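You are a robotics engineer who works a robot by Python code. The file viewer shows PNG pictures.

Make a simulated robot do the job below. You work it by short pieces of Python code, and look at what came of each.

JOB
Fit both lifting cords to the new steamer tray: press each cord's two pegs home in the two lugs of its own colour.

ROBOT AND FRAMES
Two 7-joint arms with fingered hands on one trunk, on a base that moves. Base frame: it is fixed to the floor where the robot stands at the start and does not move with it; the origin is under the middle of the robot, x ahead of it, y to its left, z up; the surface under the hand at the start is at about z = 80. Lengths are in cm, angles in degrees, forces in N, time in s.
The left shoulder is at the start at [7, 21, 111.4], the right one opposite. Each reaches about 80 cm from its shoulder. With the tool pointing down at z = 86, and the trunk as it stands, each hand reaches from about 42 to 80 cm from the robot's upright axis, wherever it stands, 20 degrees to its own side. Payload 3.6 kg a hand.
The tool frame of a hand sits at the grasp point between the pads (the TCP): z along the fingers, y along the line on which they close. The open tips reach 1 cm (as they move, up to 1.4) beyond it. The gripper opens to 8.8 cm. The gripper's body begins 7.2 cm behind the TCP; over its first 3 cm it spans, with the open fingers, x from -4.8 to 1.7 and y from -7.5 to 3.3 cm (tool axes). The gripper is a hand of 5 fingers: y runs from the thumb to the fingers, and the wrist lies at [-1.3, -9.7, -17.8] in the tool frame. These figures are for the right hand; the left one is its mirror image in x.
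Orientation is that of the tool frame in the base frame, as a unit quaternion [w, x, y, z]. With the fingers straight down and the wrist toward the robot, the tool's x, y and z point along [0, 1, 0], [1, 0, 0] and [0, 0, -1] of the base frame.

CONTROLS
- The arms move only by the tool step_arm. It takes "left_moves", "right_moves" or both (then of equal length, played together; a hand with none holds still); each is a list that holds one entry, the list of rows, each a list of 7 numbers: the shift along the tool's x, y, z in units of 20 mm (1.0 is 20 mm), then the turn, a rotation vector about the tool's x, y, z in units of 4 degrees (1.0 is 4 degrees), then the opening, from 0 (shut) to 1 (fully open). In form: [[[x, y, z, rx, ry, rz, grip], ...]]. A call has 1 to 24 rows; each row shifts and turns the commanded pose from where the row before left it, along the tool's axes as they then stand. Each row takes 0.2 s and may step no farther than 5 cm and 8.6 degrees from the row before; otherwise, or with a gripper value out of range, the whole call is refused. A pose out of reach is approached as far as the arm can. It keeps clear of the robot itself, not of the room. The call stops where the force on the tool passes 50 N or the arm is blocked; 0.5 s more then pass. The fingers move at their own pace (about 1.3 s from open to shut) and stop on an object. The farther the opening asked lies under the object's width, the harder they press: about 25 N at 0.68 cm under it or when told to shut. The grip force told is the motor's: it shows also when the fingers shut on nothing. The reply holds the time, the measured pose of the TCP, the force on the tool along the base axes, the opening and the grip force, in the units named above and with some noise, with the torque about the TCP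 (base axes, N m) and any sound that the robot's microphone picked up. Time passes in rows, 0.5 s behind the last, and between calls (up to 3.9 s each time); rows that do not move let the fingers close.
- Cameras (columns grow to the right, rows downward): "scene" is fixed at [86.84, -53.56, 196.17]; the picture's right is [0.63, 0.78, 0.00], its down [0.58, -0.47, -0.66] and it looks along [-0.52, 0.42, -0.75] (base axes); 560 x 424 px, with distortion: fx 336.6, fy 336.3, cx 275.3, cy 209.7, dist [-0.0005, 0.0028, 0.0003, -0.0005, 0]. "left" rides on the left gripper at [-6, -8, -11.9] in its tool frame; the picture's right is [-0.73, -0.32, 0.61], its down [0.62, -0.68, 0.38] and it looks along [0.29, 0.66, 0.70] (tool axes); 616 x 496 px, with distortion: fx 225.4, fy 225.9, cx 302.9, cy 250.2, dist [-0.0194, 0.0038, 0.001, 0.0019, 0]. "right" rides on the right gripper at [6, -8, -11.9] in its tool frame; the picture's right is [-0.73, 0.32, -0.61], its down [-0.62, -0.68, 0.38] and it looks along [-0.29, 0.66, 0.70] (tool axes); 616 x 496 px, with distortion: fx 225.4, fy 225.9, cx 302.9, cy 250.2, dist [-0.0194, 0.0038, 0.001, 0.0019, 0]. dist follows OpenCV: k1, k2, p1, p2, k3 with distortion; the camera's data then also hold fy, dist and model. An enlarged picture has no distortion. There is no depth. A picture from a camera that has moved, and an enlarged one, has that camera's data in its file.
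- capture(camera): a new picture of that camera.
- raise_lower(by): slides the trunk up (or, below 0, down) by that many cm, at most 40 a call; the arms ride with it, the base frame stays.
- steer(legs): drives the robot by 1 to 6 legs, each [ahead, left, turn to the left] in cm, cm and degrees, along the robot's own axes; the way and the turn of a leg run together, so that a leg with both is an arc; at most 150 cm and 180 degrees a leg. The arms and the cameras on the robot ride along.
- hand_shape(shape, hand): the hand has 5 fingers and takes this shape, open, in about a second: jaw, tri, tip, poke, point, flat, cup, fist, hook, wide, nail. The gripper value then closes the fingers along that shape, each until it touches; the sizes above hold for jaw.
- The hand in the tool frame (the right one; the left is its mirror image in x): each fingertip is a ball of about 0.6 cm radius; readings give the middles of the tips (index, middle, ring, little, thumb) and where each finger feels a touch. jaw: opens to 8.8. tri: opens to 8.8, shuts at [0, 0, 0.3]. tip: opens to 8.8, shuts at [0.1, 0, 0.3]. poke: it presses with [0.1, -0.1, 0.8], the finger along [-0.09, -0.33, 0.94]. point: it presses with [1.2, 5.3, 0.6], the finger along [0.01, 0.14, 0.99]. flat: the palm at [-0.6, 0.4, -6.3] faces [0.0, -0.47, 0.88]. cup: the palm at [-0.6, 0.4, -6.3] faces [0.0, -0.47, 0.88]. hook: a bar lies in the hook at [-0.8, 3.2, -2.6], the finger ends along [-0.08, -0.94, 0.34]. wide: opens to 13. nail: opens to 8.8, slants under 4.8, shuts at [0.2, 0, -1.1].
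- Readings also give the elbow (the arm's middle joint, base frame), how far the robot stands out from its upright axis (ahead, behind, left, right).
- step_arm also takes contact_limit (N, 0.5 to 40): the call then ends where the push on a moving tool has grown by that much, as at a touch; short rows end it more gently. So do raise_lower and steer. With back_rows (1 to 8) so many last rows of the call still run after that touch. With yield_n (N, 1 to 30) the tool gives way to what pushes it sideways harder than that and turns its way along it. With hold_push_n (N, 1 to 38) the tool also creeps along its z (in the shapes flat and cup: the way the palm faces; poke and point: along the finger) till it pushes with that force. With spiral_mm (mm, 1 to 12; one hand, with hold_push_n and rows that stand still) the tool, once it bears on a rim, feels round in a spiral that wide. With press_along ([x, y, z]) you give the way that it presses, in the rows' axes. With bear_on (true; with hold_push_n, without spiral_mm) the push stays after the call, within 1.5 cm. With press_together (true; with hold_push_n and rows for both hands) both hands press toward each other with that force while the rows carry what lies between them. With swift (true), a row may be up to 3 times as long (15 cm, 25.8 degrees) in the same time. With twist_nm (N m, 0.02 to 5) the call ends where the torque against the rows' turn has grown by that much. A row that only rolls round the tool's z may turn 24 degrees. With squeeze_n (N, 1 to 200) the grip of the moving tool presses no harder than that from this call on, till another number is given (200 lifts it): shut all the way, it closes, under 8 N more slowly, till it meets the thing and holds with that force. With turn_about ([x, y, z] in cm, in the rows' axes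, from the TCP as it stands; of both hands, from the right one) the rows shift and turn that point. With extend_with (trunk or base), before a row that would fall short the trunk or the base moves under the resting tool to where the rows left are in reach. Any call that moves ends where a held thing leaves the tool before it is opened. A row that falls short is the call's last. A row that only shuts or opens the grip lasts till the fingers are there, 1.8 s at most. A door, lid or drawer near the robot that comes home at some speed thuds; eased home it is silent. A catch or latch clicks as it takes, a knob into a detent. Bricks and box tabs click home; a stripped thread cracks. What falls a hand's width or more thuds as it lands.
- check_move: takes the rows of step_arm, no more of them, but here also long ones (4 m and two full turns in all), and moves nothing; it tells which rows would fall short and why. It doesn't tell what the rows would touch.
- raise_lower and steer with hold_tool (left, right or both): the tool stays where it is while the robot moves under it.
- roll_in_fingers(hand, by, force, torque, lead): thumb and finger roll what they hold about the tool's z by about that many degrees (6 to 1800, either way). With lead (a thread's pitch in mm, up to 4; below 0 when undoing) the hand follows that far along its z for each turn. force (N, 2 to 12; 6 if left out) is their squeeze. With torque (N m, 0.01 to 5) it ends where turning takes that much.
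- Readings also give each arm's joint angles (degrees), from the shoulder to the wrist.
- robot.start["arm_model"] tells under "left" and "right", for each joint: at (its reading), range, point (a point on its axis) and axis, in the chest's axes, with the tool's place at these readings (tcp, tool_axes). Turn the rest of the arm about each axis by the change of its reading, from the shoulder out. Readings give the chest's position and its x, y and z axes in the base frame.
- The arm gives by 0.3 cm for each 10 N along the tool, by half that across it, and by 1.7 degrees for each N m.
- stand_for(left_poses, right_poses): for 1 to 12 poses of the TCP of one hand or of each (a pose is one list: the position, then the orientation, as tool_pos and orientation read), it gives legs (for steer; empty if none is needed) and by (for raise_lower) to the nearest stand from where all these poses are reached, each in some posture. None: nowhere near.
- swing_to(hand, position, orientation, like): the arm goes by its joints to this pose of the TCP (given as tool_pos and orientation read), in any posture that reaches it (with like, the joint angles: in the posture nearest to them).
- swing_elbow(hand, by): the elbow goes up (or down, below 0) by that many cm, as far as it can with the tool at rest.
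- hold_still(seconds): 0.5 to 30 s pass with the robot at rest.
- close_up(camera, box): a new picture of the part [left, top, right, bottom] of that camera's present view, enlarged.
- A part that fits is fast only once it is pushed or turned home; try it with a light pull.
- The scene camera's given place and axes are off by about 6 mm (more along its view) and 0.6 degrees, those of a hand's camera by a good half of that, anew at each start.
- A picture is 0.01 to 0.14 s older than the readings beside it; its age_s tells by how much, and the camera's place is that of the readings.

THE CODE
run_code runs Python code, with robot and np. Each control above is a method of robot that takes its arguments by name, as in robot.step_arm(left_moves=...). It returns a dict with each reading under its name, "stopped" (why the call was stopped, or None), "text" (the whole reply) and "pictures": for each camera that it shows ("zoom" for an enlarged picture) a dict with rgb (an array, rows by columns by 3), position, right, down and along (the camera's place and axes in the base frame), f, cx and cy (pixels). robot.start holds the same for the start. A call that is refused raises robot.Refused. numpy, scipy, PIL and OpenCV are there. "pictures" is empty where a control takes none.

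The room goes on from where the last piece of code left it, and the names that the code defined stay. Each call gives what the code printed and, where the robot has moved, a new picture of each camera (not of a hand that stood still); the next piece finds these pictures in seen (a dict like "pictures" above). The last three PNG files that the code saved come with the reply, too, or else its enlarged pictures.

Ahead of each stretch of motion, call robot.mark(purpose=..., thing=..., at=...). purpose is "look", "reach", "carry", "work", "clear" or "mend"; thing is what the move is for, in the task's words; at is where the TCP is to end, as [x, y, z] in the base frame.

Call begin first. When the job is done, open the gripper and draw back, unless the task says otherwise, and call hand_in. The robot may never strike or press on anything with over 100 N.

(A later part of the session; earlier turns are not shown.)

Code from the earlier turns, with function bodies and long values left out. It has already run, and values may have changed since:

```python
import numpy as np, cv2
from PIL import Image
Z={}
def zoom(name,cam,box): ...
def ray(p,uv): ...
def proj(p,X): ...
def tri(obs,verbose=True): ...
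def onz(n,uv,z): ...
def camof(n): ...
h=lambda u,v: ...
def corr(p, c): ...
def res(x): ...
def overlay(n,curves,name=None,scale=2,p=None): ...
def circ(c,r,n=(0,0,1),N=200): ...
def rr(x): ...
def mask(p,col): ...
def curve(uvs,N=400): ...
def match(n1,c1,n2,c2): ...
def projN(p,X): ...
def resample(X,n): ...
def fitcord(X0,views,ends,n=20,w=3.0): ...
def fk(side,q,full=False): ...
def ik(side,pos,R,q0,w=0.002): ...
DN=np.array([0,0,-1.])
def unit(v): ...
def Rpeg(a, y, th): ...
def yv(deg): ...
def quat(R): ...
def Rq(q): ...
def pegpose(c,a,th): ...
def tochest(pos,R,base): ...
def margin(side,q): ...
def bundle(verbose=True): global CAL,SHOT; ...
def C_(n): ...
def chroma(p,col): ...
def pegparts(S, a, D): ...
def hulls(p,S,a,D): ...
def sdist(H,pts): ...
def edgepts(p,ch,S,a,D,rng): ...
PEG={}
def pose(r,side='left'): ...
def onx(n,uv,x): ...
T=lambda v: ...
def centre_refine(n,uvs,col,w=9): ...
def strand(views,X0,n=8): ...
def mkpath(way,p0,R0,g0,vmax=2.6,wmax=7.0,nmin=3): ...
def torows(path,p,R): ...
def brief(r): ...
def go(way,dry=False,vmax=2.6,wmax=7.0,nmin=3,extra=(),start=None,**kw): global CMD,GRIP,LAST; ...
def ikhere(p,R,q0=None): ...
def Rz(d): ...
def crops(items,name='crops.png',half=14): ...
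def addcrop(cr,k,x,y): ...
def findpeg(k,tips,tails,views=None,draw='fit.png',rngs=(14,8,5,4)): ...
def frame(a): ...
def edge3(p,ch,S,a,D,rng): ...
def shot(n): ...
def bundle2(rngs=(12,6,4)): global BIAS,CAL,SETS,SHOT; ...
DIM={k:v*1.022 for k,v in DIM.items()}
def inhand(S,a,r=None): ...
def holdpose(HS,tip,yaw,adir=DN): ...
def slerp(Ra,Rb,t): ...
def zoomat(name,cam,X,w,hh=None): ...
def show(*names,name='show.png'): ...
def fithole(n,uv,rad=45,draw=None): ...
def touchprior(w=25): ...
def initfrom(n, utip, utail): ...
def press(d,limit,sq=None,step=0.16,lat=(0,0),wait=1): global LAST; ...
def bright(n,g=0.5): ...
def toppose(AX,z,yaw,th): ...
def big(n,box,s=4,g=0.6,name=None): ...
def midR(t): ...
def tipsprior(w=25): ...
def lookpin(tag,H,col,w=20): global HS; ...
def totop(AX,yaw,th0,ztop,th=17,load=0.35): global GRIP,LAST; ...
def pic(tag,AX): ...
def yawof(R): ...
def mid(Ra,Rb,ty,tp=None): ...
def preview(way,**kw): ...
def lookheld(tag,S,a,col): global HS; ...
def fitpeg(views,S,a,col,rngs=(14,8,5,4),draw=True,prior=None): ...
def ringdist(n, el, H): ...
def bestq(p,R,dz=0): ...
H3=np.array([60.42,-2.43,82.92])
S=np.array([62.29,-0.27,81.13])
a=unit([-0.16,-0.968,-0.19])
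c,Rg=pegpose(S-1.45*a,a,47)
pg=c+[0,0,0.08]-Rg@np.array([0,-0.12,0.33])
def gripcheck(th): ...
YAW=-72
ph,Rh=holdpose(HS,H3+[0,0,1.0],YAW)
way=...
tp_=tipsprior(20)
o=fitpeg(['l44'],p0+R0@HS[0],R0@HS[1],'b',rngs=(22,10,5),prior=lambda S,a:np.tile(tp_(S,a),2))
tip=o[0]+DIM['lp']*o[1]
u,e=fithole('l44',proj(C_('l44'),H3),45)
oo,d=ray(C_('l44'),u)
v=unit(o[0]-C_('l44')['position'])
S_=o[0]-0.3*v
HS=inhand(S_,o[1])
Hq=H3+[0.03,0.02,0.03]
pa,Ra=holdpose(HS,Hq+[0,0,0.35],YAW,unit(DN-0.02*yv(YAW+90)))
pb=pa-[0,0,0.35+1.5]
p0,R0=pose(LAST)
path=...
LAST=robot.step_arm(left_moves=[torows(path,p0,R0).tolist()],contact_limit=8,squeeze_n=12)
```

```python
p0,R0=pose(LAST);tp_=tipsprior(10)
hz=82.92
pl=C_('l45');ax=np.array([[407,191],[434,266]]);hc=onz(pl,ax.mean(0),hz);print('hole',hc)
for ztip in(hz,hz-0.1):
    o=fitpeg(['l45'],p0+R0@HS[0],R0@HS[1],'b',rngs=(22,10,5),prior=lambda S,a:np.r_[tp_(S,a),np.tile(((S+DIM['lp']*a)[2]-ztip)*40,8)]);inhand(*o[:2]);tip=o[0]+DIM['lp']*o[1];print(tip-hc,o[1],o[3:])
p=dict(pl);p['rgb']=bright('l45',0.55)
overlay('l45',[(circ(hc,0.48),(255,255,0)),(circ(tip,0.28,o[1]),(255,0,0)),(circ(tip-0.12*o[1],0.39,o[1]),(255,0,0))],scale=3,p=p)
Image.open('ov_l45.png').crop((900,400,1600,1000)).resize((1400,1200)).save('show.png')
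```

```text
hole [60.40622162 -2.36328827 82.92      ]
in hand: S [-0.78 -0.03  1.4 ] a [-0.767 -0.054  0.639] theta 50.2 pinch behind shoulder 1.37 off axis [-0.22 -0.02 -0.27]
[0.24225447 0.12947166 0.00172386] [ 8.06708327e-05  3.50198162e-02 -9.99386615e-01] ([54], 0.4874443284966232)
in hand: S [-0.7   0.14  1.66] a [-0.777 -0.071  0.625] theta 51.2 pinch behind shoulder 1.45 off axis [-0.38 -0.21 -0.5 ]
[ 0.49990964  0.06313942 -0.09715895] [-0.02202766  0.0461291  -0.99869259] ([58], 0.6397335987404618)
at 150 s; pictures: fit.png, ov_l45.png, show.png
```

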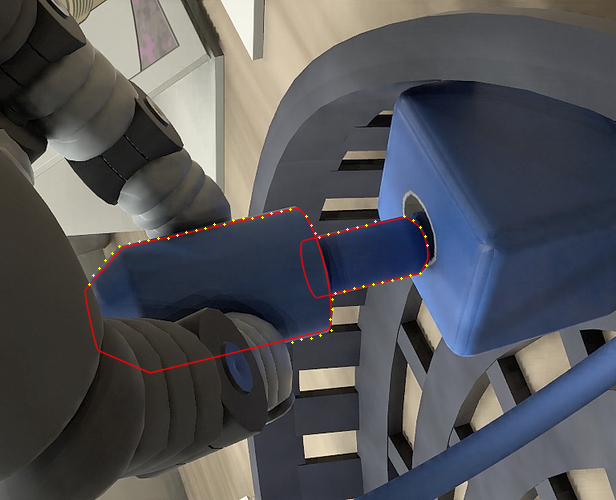

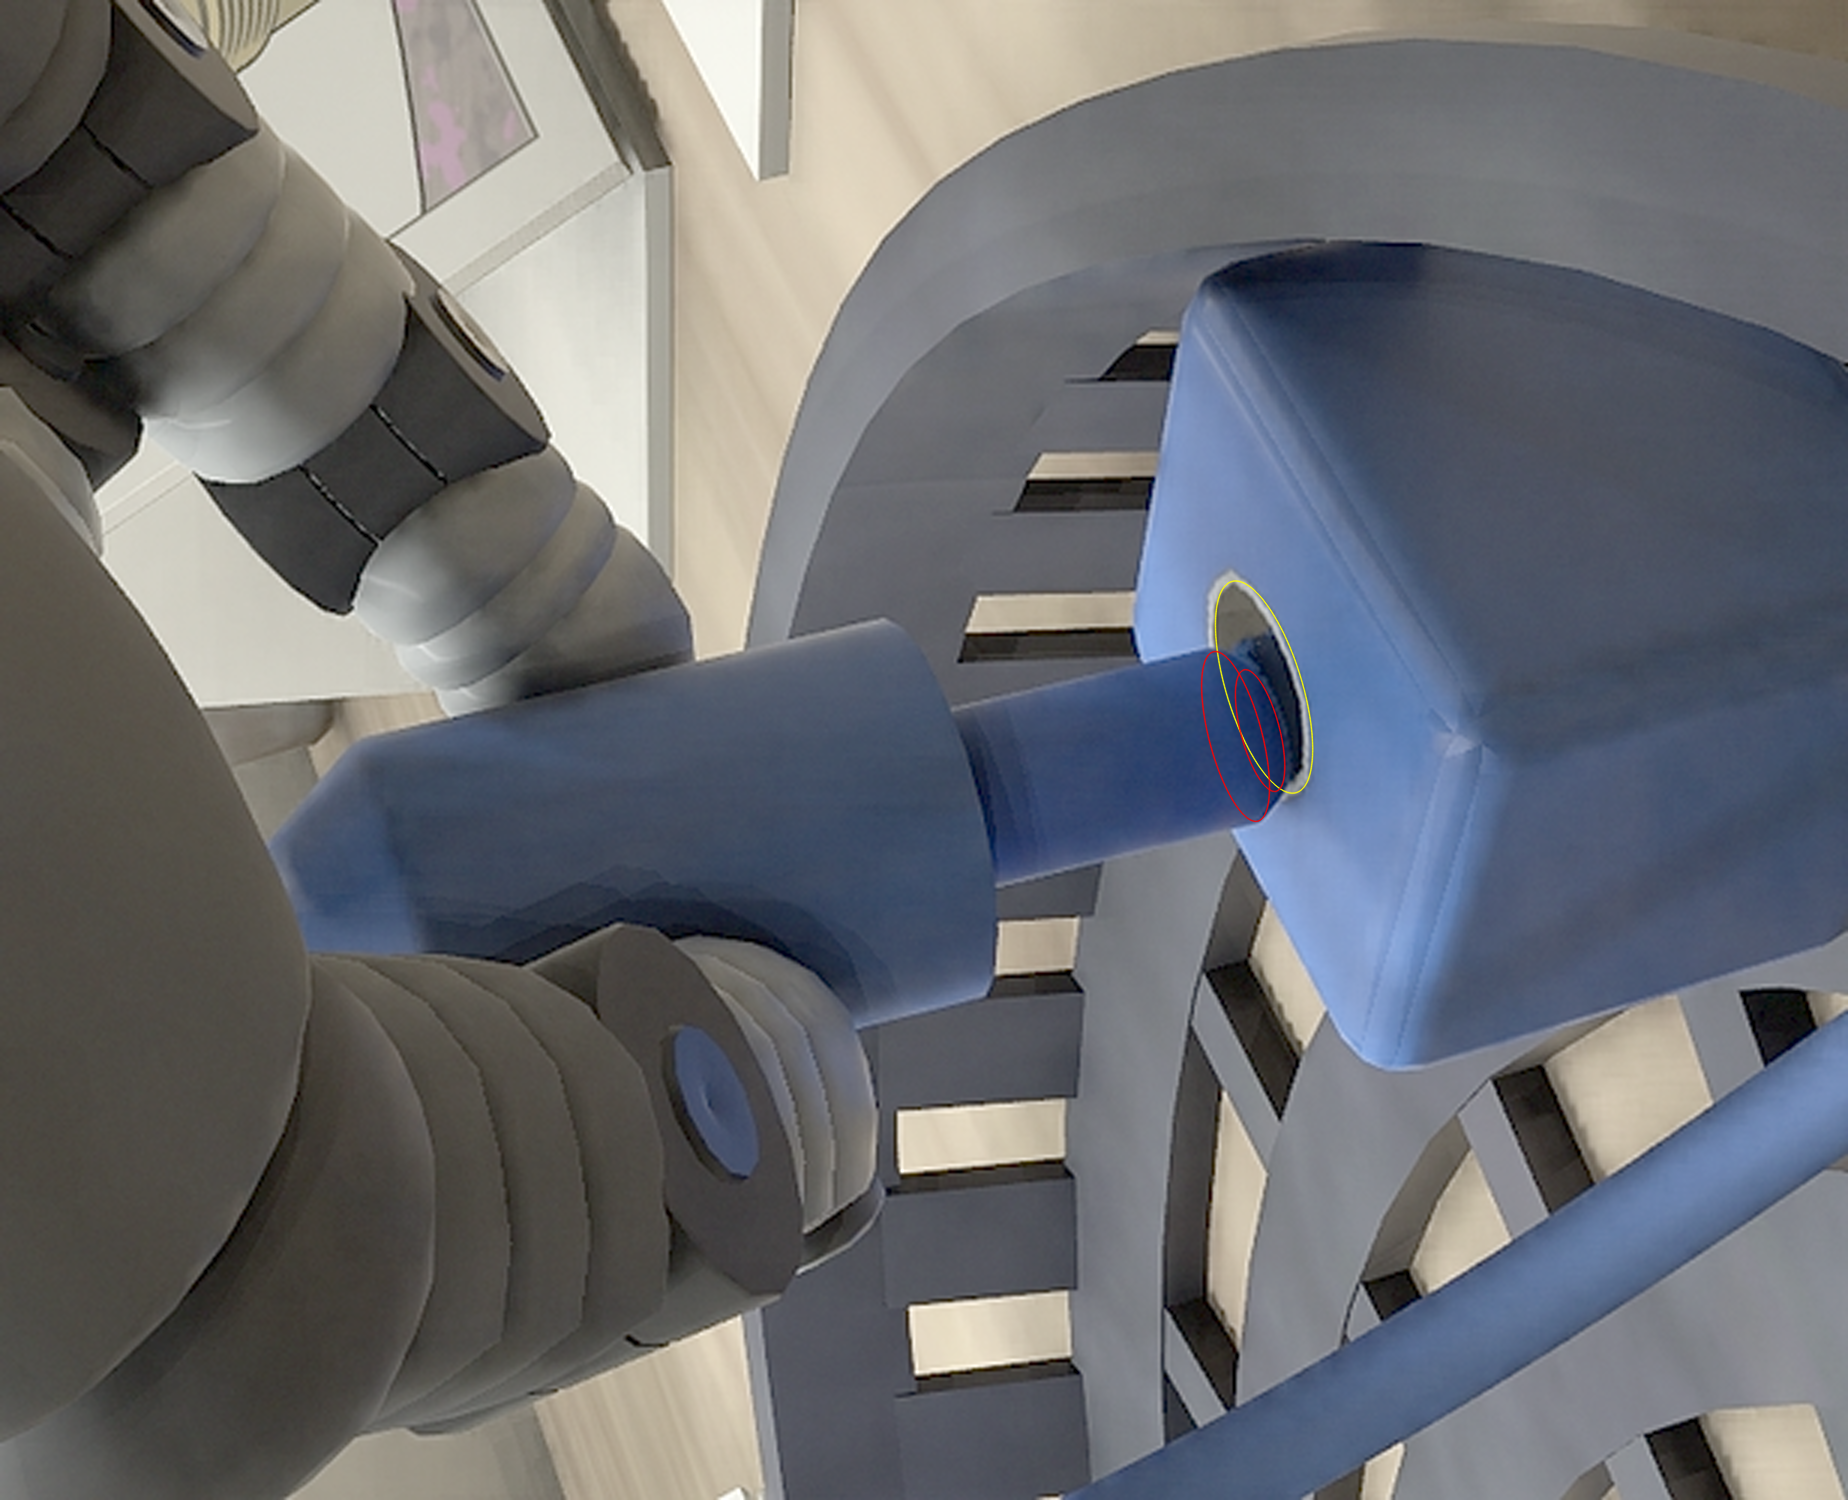

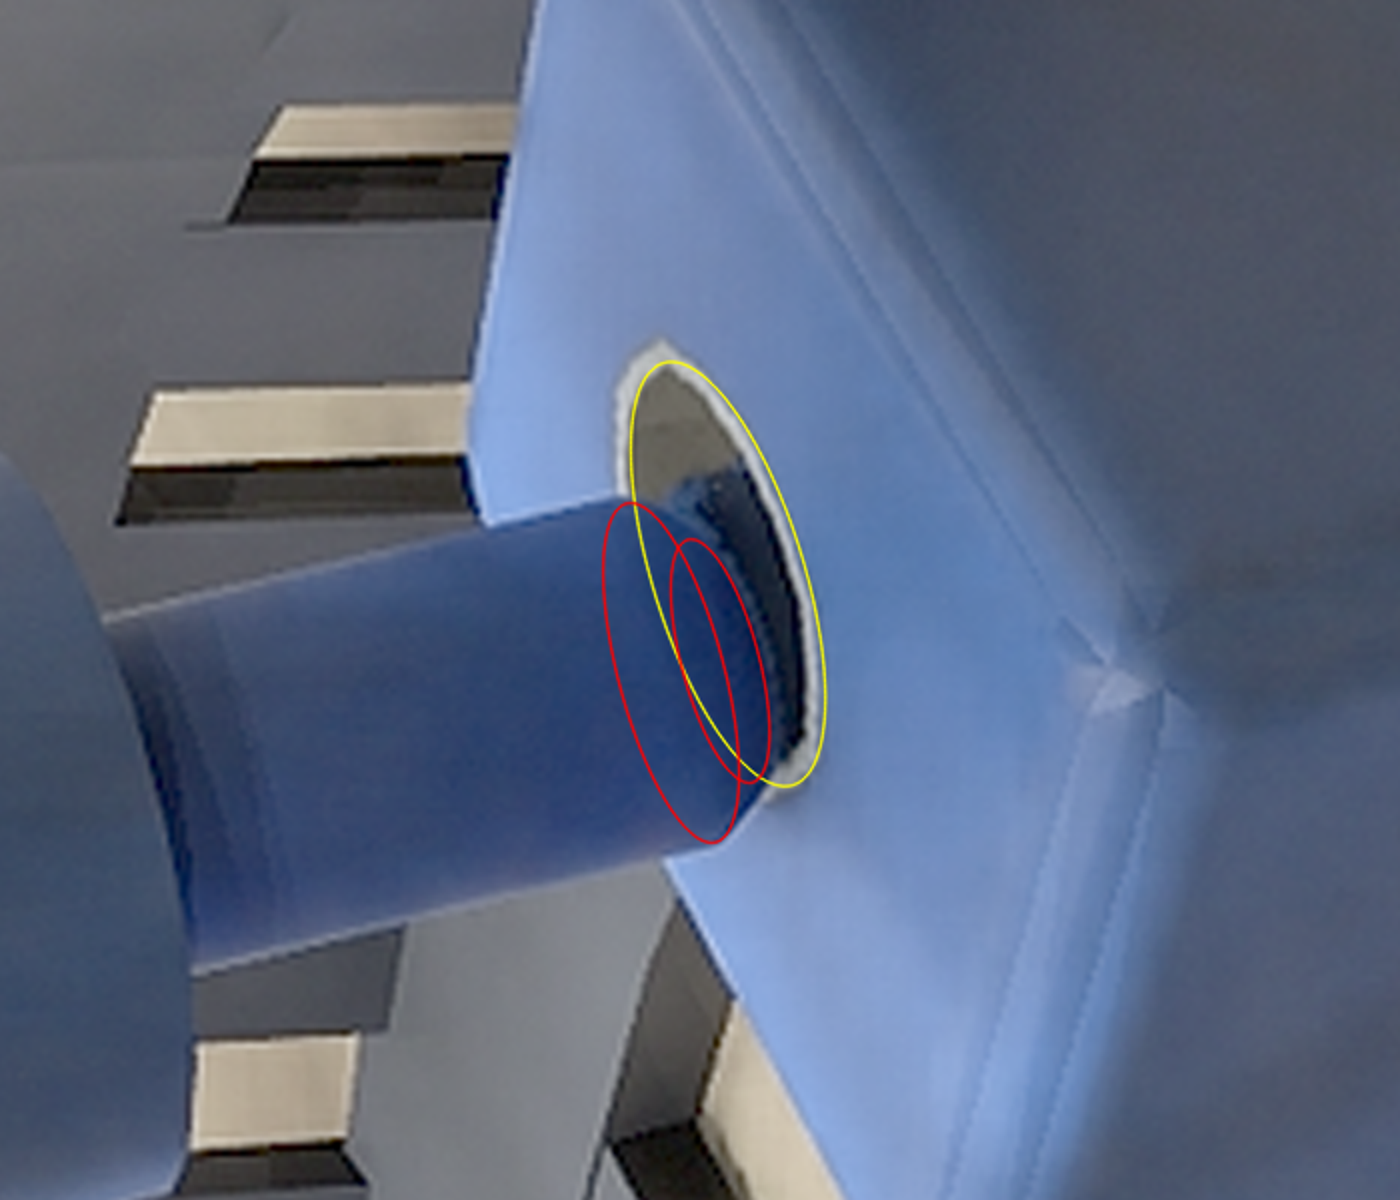

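```python
p0,R0=pose(LAST);d=np.array([-0.22,-0.12,0])
path=[(p0+[0,0,0.35],R0,0),(p0+[0,0,0.35]+0.6*d,R0,0),(p0+[0,0,0.35]+d,R0,0),(p0+[0,0,0.3]+d,R0,0)]+[(p0+d+[0,0,0.3-1.85*t],R0,0) for t in np.linspace(0,1,11)[1:]]
LAST=robot.step_arm(left_moves=[torows(path,p0,R0).tolist()],contact_limit=7);brief(LAST);gripcheck(52)
zoomat('l46','left',H3+[0,0,1.5],55);Image.fromarray(bright('l46',0.55)).save('show.png')
```

```text
stopped: stopped in row 12 (left hand): the force on the tool changed by as much as was asked; the commanded pose now lies on the row's line, as far along as the tool got | t 152.5 | pos [59.81, -2.48, 85.43] | F [-0.2, 1.3, -0.5] T [0.03, 0.01, 0.01] | w 1.4 gf 11.8 | q [85.3, 38.0, -126.0, 128.0, -8.6, -62.2, 44.1] | chest z 115.81
    left_fingertips: [[0.02, 1.16, 0.32], [0.7, -0.29, -4.88], [2.06, -0.31, -5.43], [3.09, -0.52, -5.92], [-0.08, -1.21, 0.2]]
    left_touch: [[-0.03, 0.81, 0.32], -, -, -, [-0.08, -0.77, 0.31]]
    left joints allow a turn about the tool's z of: [170.0, -120.0]
    stopped in row 12 (left hand): the force on the tool changed by as much as was asked; the commanded pose now lies on the row's line, as far along as the tool got
contact outward of tip centres: -0.03 0.09 tips apart 2.38
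at 153 s; pictures: scene, left, show.png
```

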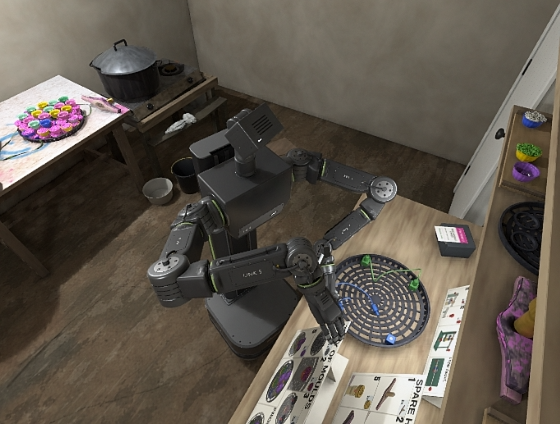

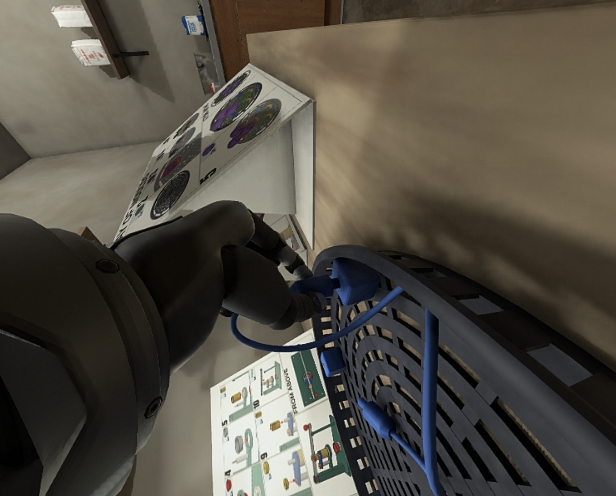

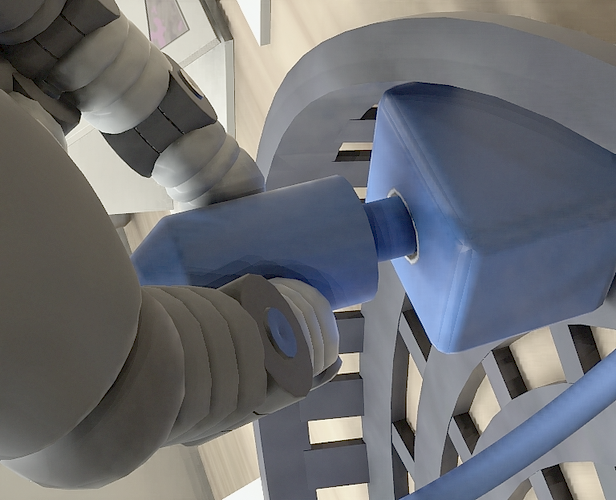

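```python
totop(H3,YAW,51,86.65,load=0.0)
pic('t1',H3)
```

```text
stopped: None | t 156.5 | pos [60.55, -2.61, 87.87] | F [0.1, -0.4, -0.5] T [0.01, 0.01, 0.0] | w 0.46 gf 7.5 | q [105.4, 38.8, -129.7, 118.6, 46.8, -26.3, 29.6] | chest z 116.17
    left_fingertips: [[-0.13, 0.72, 0.38], [0.7, -0.32, -4.01], [2.04, -0.71, -4.57], [3.1, -0.74, -5.24], [0.03, -0.76, 0.15]]
    left joints allow a turn about the tool's z of: [10.0, -60.0]
tips [[60.76 -3.3  87.47]
 [60.39 -1.86 87.74]] mid-axis [ 0.15 -0.15  4.68]
at 157 s; pictures: scene, left, show.png
```

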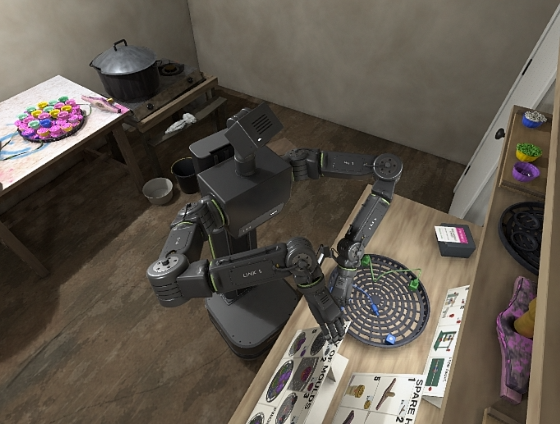

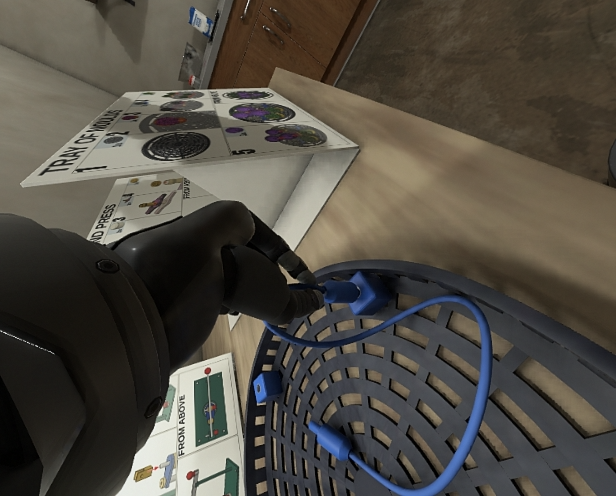

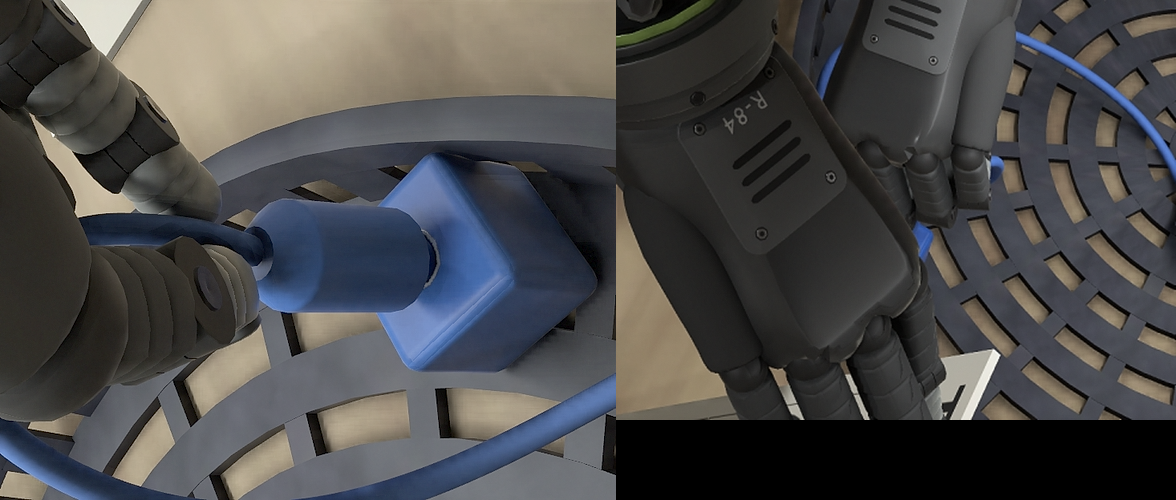

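```python
n='lt1'
o=fitpeg([n],H3+[0,0,0.75],np.array([0,0,-1.]),'blue',rngs=(14,8,5,4),prior=lambda S,a:np.r_[20*(S+a*(S[2]-H3[2])-H3)[:2]])
print(o)
p0,R0=pose(LAST)
T_=[p0+R0@np.array(t) for t in LAST['left_fingertips'][::4]]
top=o[0]-3.0*o[1]
print('top',top.round(2),'tips mid - top',(np.mean(T_,0)-top).round(2))
```

```text
(array([60.27547016, -2.36555724, 83.91825928]), array([ 0.04944008, -0.06297551, -0.99678973]), {'lp': 1.56877, 'rp': 0.38836000000000004, 'lc': 2.4017, 'rb': 0.8278200000000001, 'lk': 0.59276, 'rk': 0.39858000000000005}, [38], 0.24685449429464112)
top [60.13 -2.18 86.91] tips mid - top [ 0.45 -0.4   0.69]
at 157 s; pictures: fit.png
```

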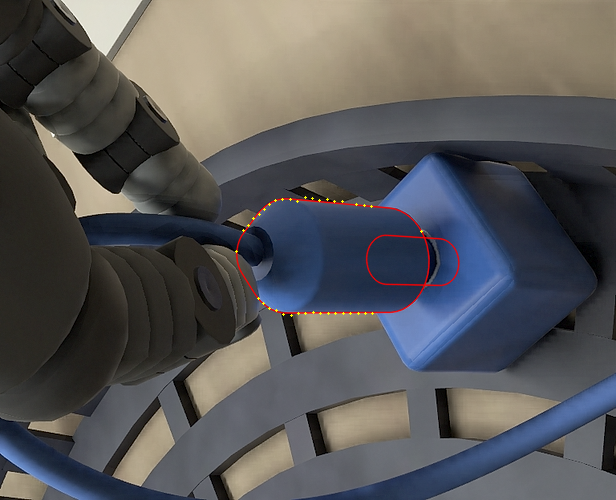

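```python
o=fitpeg([n],H3+[0,0,0.8],np.array([0,0,-1.]),'b',rngs=(14,8,5,4),prior=lambda S,a:np.r_[20*(S+a*(S[2]-H3[2])-H3)[:2]])
print(o)
top=o[0]-3.0*o[1]
print('top',top.round(2),'tips mid - top',(np.mean(T_,0)-top).round(2))
print('cam',C_(n)['position'])
overlay(n,[(circ(T_[0],0.6,unit(T_[0]-C_(n)['position'])),(255,255,0)),(circ(T_[1],0.6,unit(T_[1]-C_(n)['position'])),(0,255,0)),(circ(H3,0.53),(0,255,255)),(circ(H3+[0,0,3.75],0.4),(255,0,0)),(circ(H3+[0,0,3.15],0.83),(255,0,0))])
```

```text
(array([60.40487255, -2.42424905, 83.724619  ]), array([ 0.02391204, -0.05291313, -0.99831278]), {'lp': 1.56877, 'rp': 0.38836000000000004, 'lc': 2.4017, 'rb': 0.8278200000000001, 'lk': 0.59276, 'rk': 0.39858000000000005}, [40], 0.3706723947744681)
top [60.33 -2.27 86.72] tips mid - top [ 0.24 -0.32  0.88]
cam [48.98935329  2.68668005 97.88947259]
at 157 s; pictures: fit.png, ov_lt1.png
```

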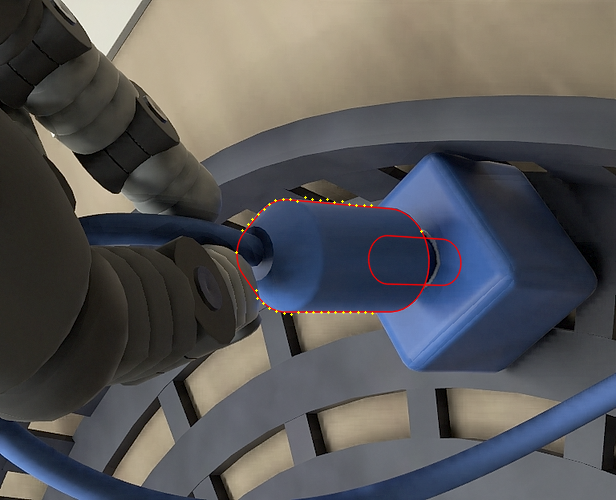

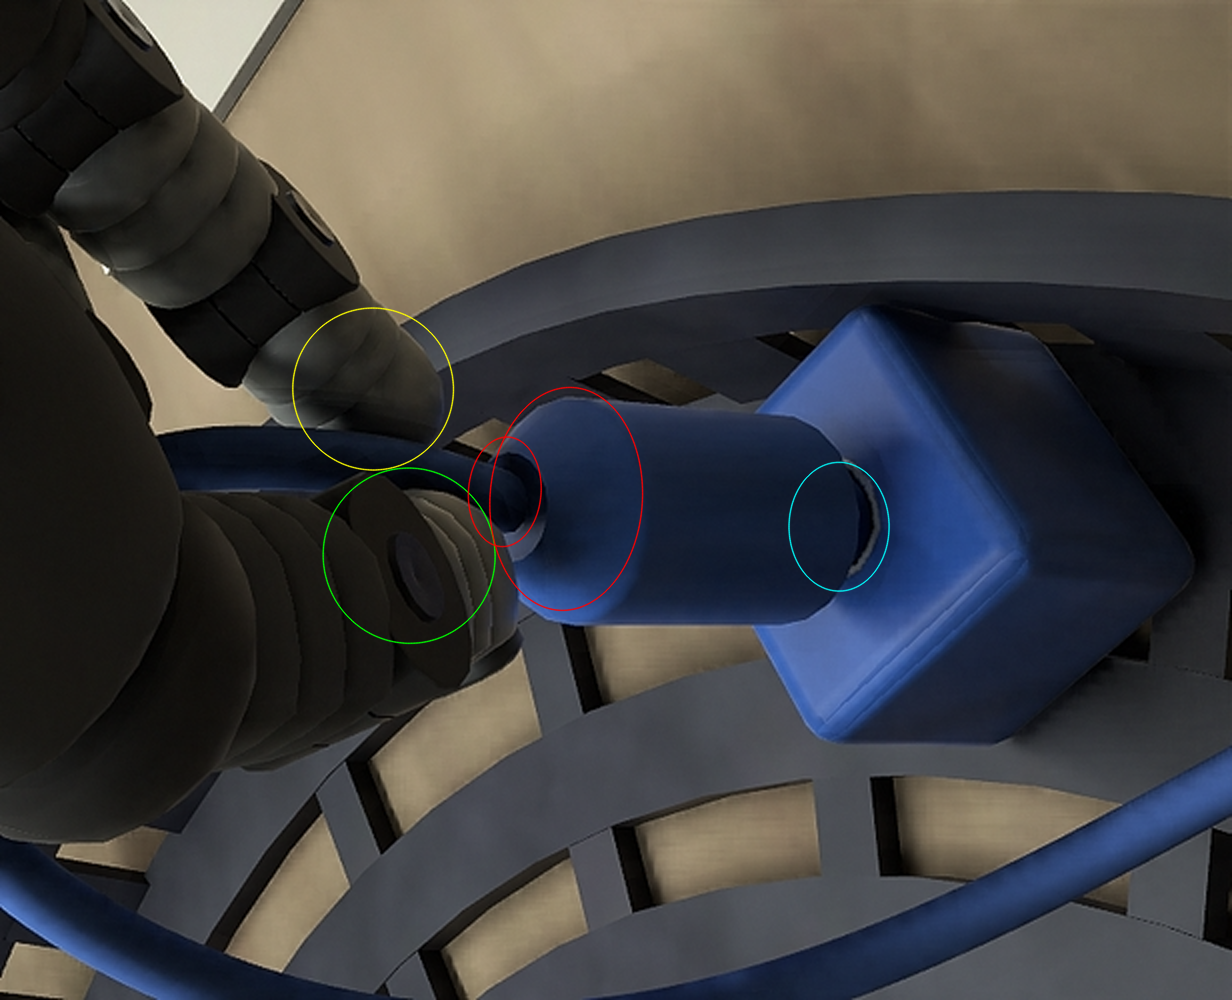

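```python
robot.mark(purpose='work',thing='blue peg',at=[60.4,-2.4,86.3])
GRIP=0.0
press(3.6,30,sq=16,lat=(-0.18,0.22),step=0.18,wait=0)
print(LAST['text'])
pic('t2',H3)
```

```text
stopped: stopped in row 16 (left hand): the force on the tool changed by as much as was asked; the commanded pose now lies on the row's line, as far along as the tool got | t 160.2 | pos [60.37, -2.51, 86.72] | F [-1.1, -1.6, 6.3] T [0.0, 0.02, 0.01] | w 0.12 gf 5.4 | q [101.8, 39.7, -128.2, 118.1, 43.2, -27.0, 30.1] | chest z 116.05
    left_fingertips: [[-0.07, 0.78, 0.39], [0.69, -0.26, -4.39], [2.13, -0.56, -5.01], [2.98, -0.6, -5.59], [0.21, -0.4, 0.08]]
    left_touch: [[-0.17, 0.4, 0.69], -, -, -, -]
    left joints allow a turn about the tool's z of: [10.0, -60.0]
    heard: snap
    stopped in row 16 (left hand): the force on the tool changed by as much as was asked; the commanded pose now lies on the row's line, as far along as the tool got
clock: 160.2
left_tool_pos: [60.37, -2.51, 86.72]
left_orientation: [-0.021, 0.976, 0.152, 0.152]
left_ft_force: [-1.1, -1.6, 6.3]
left_ft_torque: [0.0, 0.02, 0.01]
left_gripper_width: 0.12
left_finger_force: 5.4
left_shape: tip
left_fingertips: [[-0.07, 0.78, 0.39], [0.69, -0.26, -4.39], [2.13, -0.56, -5.01], [2.98, -0.6, -5.59], [0.21, -0.4, 0.08]]
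left_touch: [[-0.17, 0.4, 0.69], -, -, -, -]
left_joint angles: [101.8, 39.7, -128.2, 118.1, 43.2, -27.0, 30.1]
left_elbow: [44.48, 28.9, 119.27]
right_tool_pos: [68.43, -22.42, 117.24]
right_orientation: [-0.001, 0.708, 0.707, -0.001]
right_ft_force: [-0.8, 0.0, 0.3]
right_ft_torque: [0.0, 0.01, 0.02]
right_gripper_width: 8.76
right_finger_force: 0.1
right_shape: jaw
right_fingertips: [[0.5, 4.92, 0.24], [-0.92, 5.0, 0.34], [-2.27, 4.95, -0.02], [-3.62, 4.84, -1.6], [-0.02, -5.01, 0.06]]
right_joint angles: [120.8, 37.5, -95.7, 97.8, 83.7, -81.4, 61.0]
right_elbow: [42.67, -47.25, 129.02]
left joints allow a turn about the tool's z of: [10.0, -60.0]
trunk travel left (down, up): [-69.7, 24.3]
robot x, y, heading: [13.01, -9.87, 0.1]
stands out: [61.9, 26.7, 46.3, 44.1]
chest position: [13.19, -9.8, 116.05]
chest axes: [[1.0, 0.0001, -0.0021], [-0.0001, 1.0, 0.0001], [0.0021, -0.0001, 1.0]]
heard: snap
stopped in row 16 (left hand): the force on the tool changed by as much as was asked; the commanded pose now lies on the row's line, as far along as the tool got
at 160 s; pictures: scene, left, show.png
```

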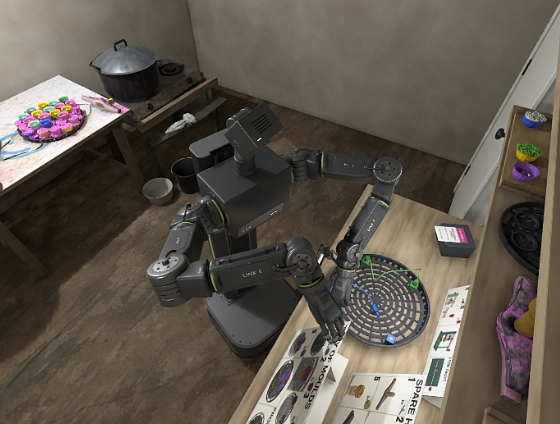

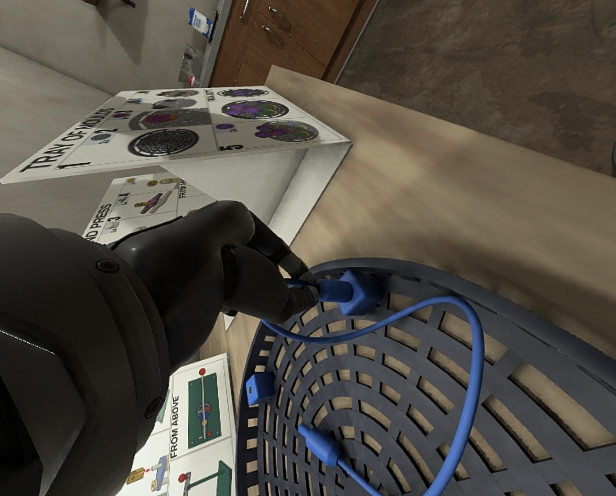

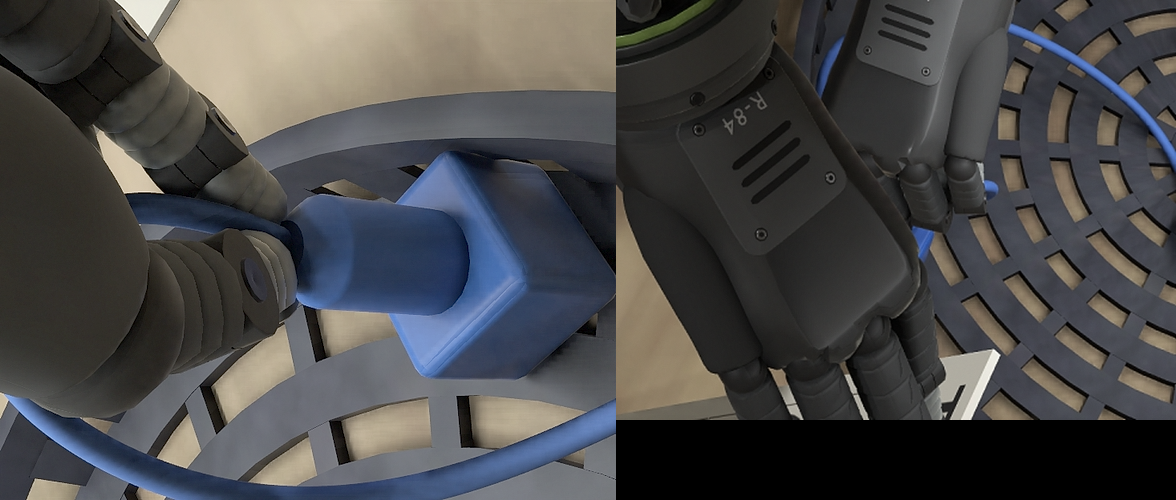

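```python
S0=np.array([69.1,7.4,81.7]);a0=unit([0.79,-0.55,0.26])
zoom('lw','left',[200,240,520,496]);zoom('sw','scene',[320,240,440,360]);zoomat('rw','right',np.array([68,5,82.]),110)
show('lw','sw','rw')
```

```text
lw (500, 616, 3) 426.1 199.5 24.0
sw (420, 560, 3) 1177.2 -86.6 -106.1
at 160 s; pictures: lw.png, sw.png, show.png
```

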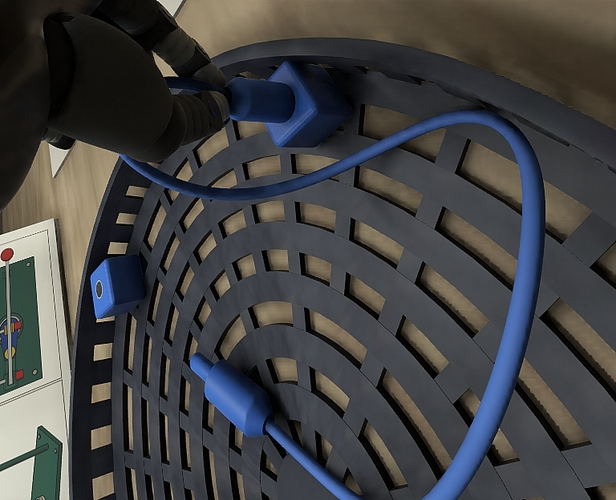

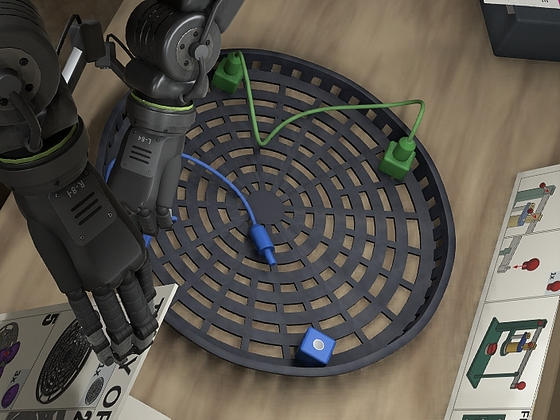

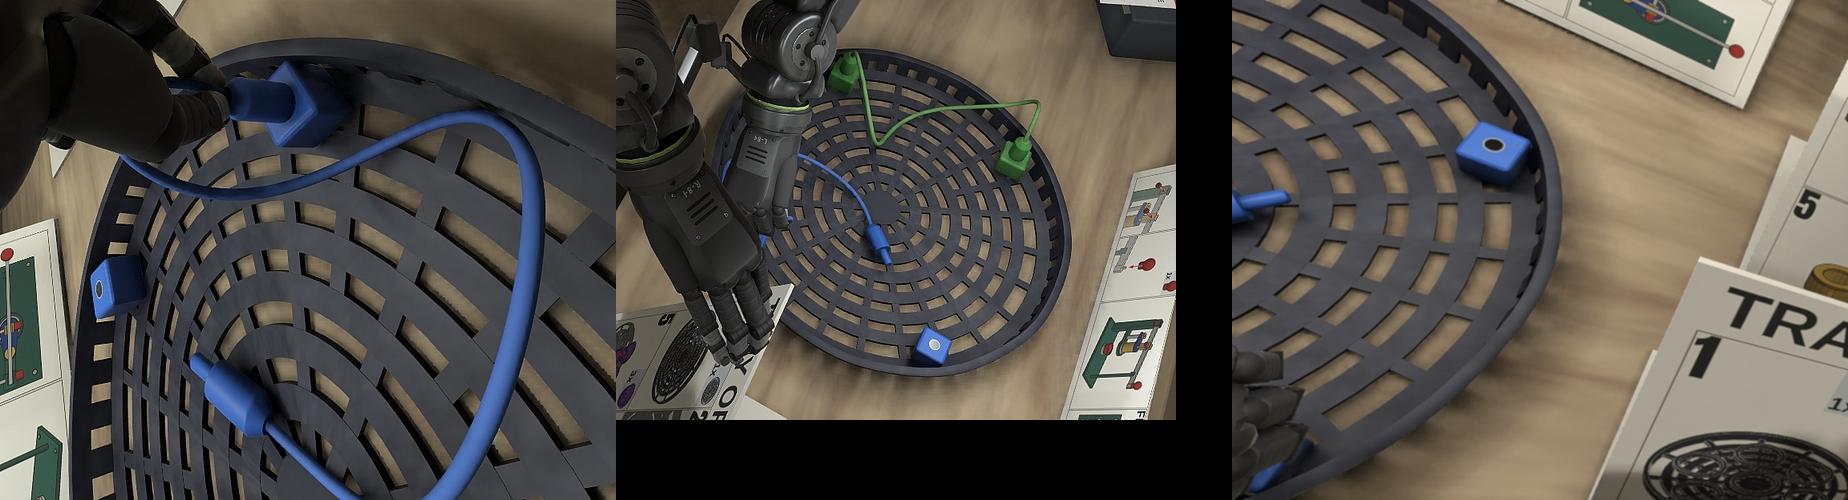

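```python
zoomat('l4','left',S0,50);zoomat('s4','scene',S0,22,17);zoomat('r4','right',S0,50)
o=fitpeg(['l4','s4','r4'],S0,a0,'b',rngs=(24,14,8,5,4));print(o[0].round(2),o[1].round(3),o[3:]);PEG['bB']=o[:2]
B2=np.array([79.2,3.4,82.92])
zoomat('l5','left',B2,45);zoomat('s5','scene',B2,22,17);zoomat('r5','right',B2,45)
us=[]
for n in ('l5','s5','r5'):
    try:
        u,e=fithole(n,proj(C_(n),B2),45);us.append((C_(n),u));print(n,u,onz(C_(n),u,82.92).round(2))
    except Exception as ex: print(n,ex)
print(tri(us))
show('l5','s5','r5')
```

```text
[69.52  7.78 81.51] [ 0.869 -0.47   0.155] ([70, 78, 38], 0.6315493037031943)
l5 hole [311.8 255.1] [22.3 61.8] 72
l5 [311.84881592 255.14987183] [79.18  3.5  82.92]
s5 hole [280.9 215.8] [30.9 38.6] 72
s5 [280.8800354  215.77612305] [79.12  3.46 82.92]
r5 hole [302.8 258.1] [31.7 51. ] 72
r5 [302.78988647 258.09262085] [79.05  3.53 82.92]
(array([79.08893598,  3.49567371, 82.9330904 ]), [0.03, 0.05, 0.05])
at 160 s; pictures: fit.png, show.png
```

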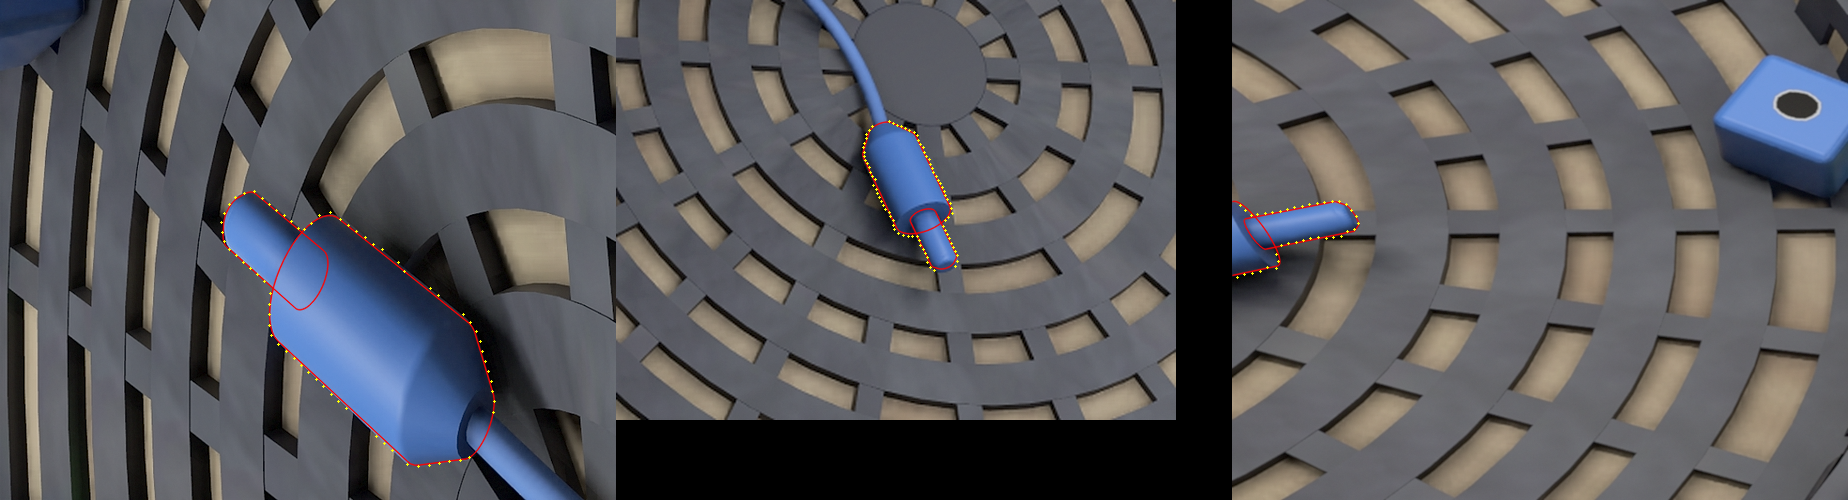

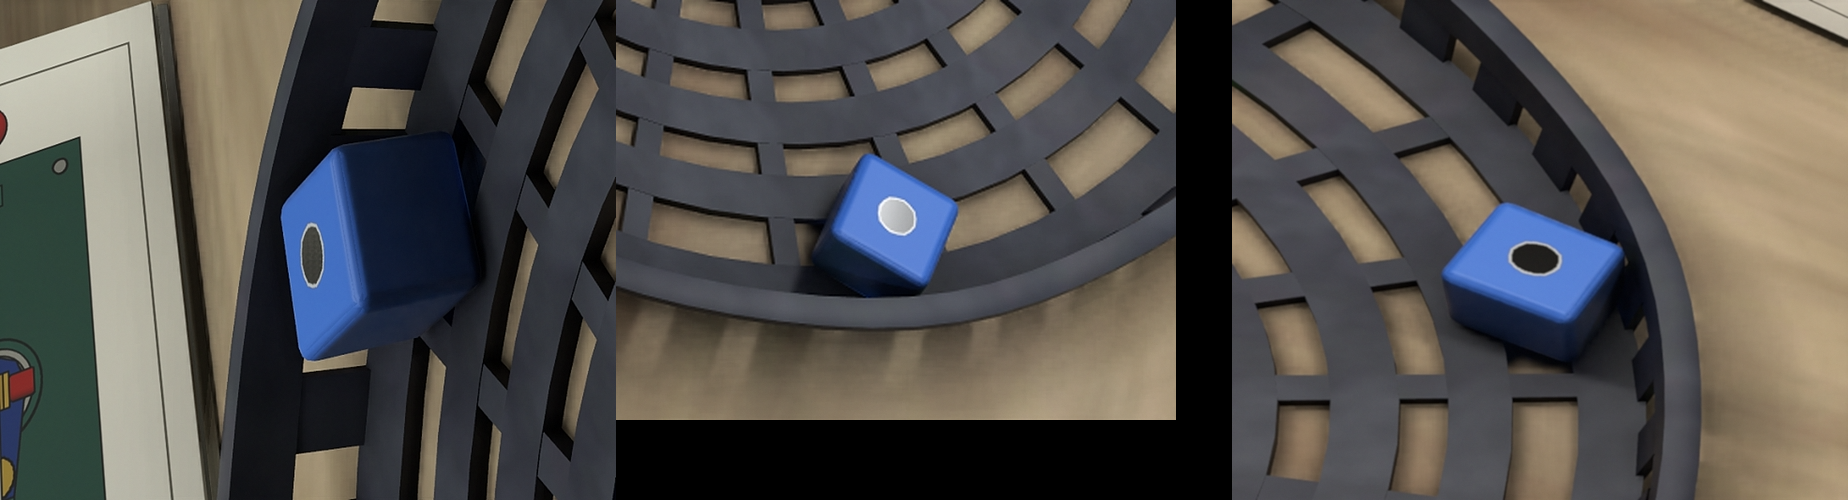

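```python
zoom('lw2','left',[230,250,540,496]);zoom('sw2','scene',[335,255,395,315]);zoomat('rw2','right',np.array([62,2,85.]),70)
Z['lfull']=robot.capture(camera='left')['pictures']['left'];Z['rfull']=robot.capture(camera='right')['pictures']['right']
Image.fromarray(cv2.resize(bright('sw2',0.7),None,fx=2,fy=2,interpolation=cv2.INTER_CUBIC)).save('a.png')
Image.fromarray(cv2.resize(bright('lw2',0.7),None,fx=2,fy=2,interpolation=cv2.INTER_CUBIC)).save('b.png')
Image.fromarray(np.hstack([bright('rw2',0.7)[:496],bright('rfull',0.7)])).save('c.png')
```

```text
lw2 (500, 616, 3) 440.3 146.0 7.0
sw2 (420, 560, 3) 2352.8 -347.6 -316.9
at 160 s; pictures: a.png, b.png, c.png
```

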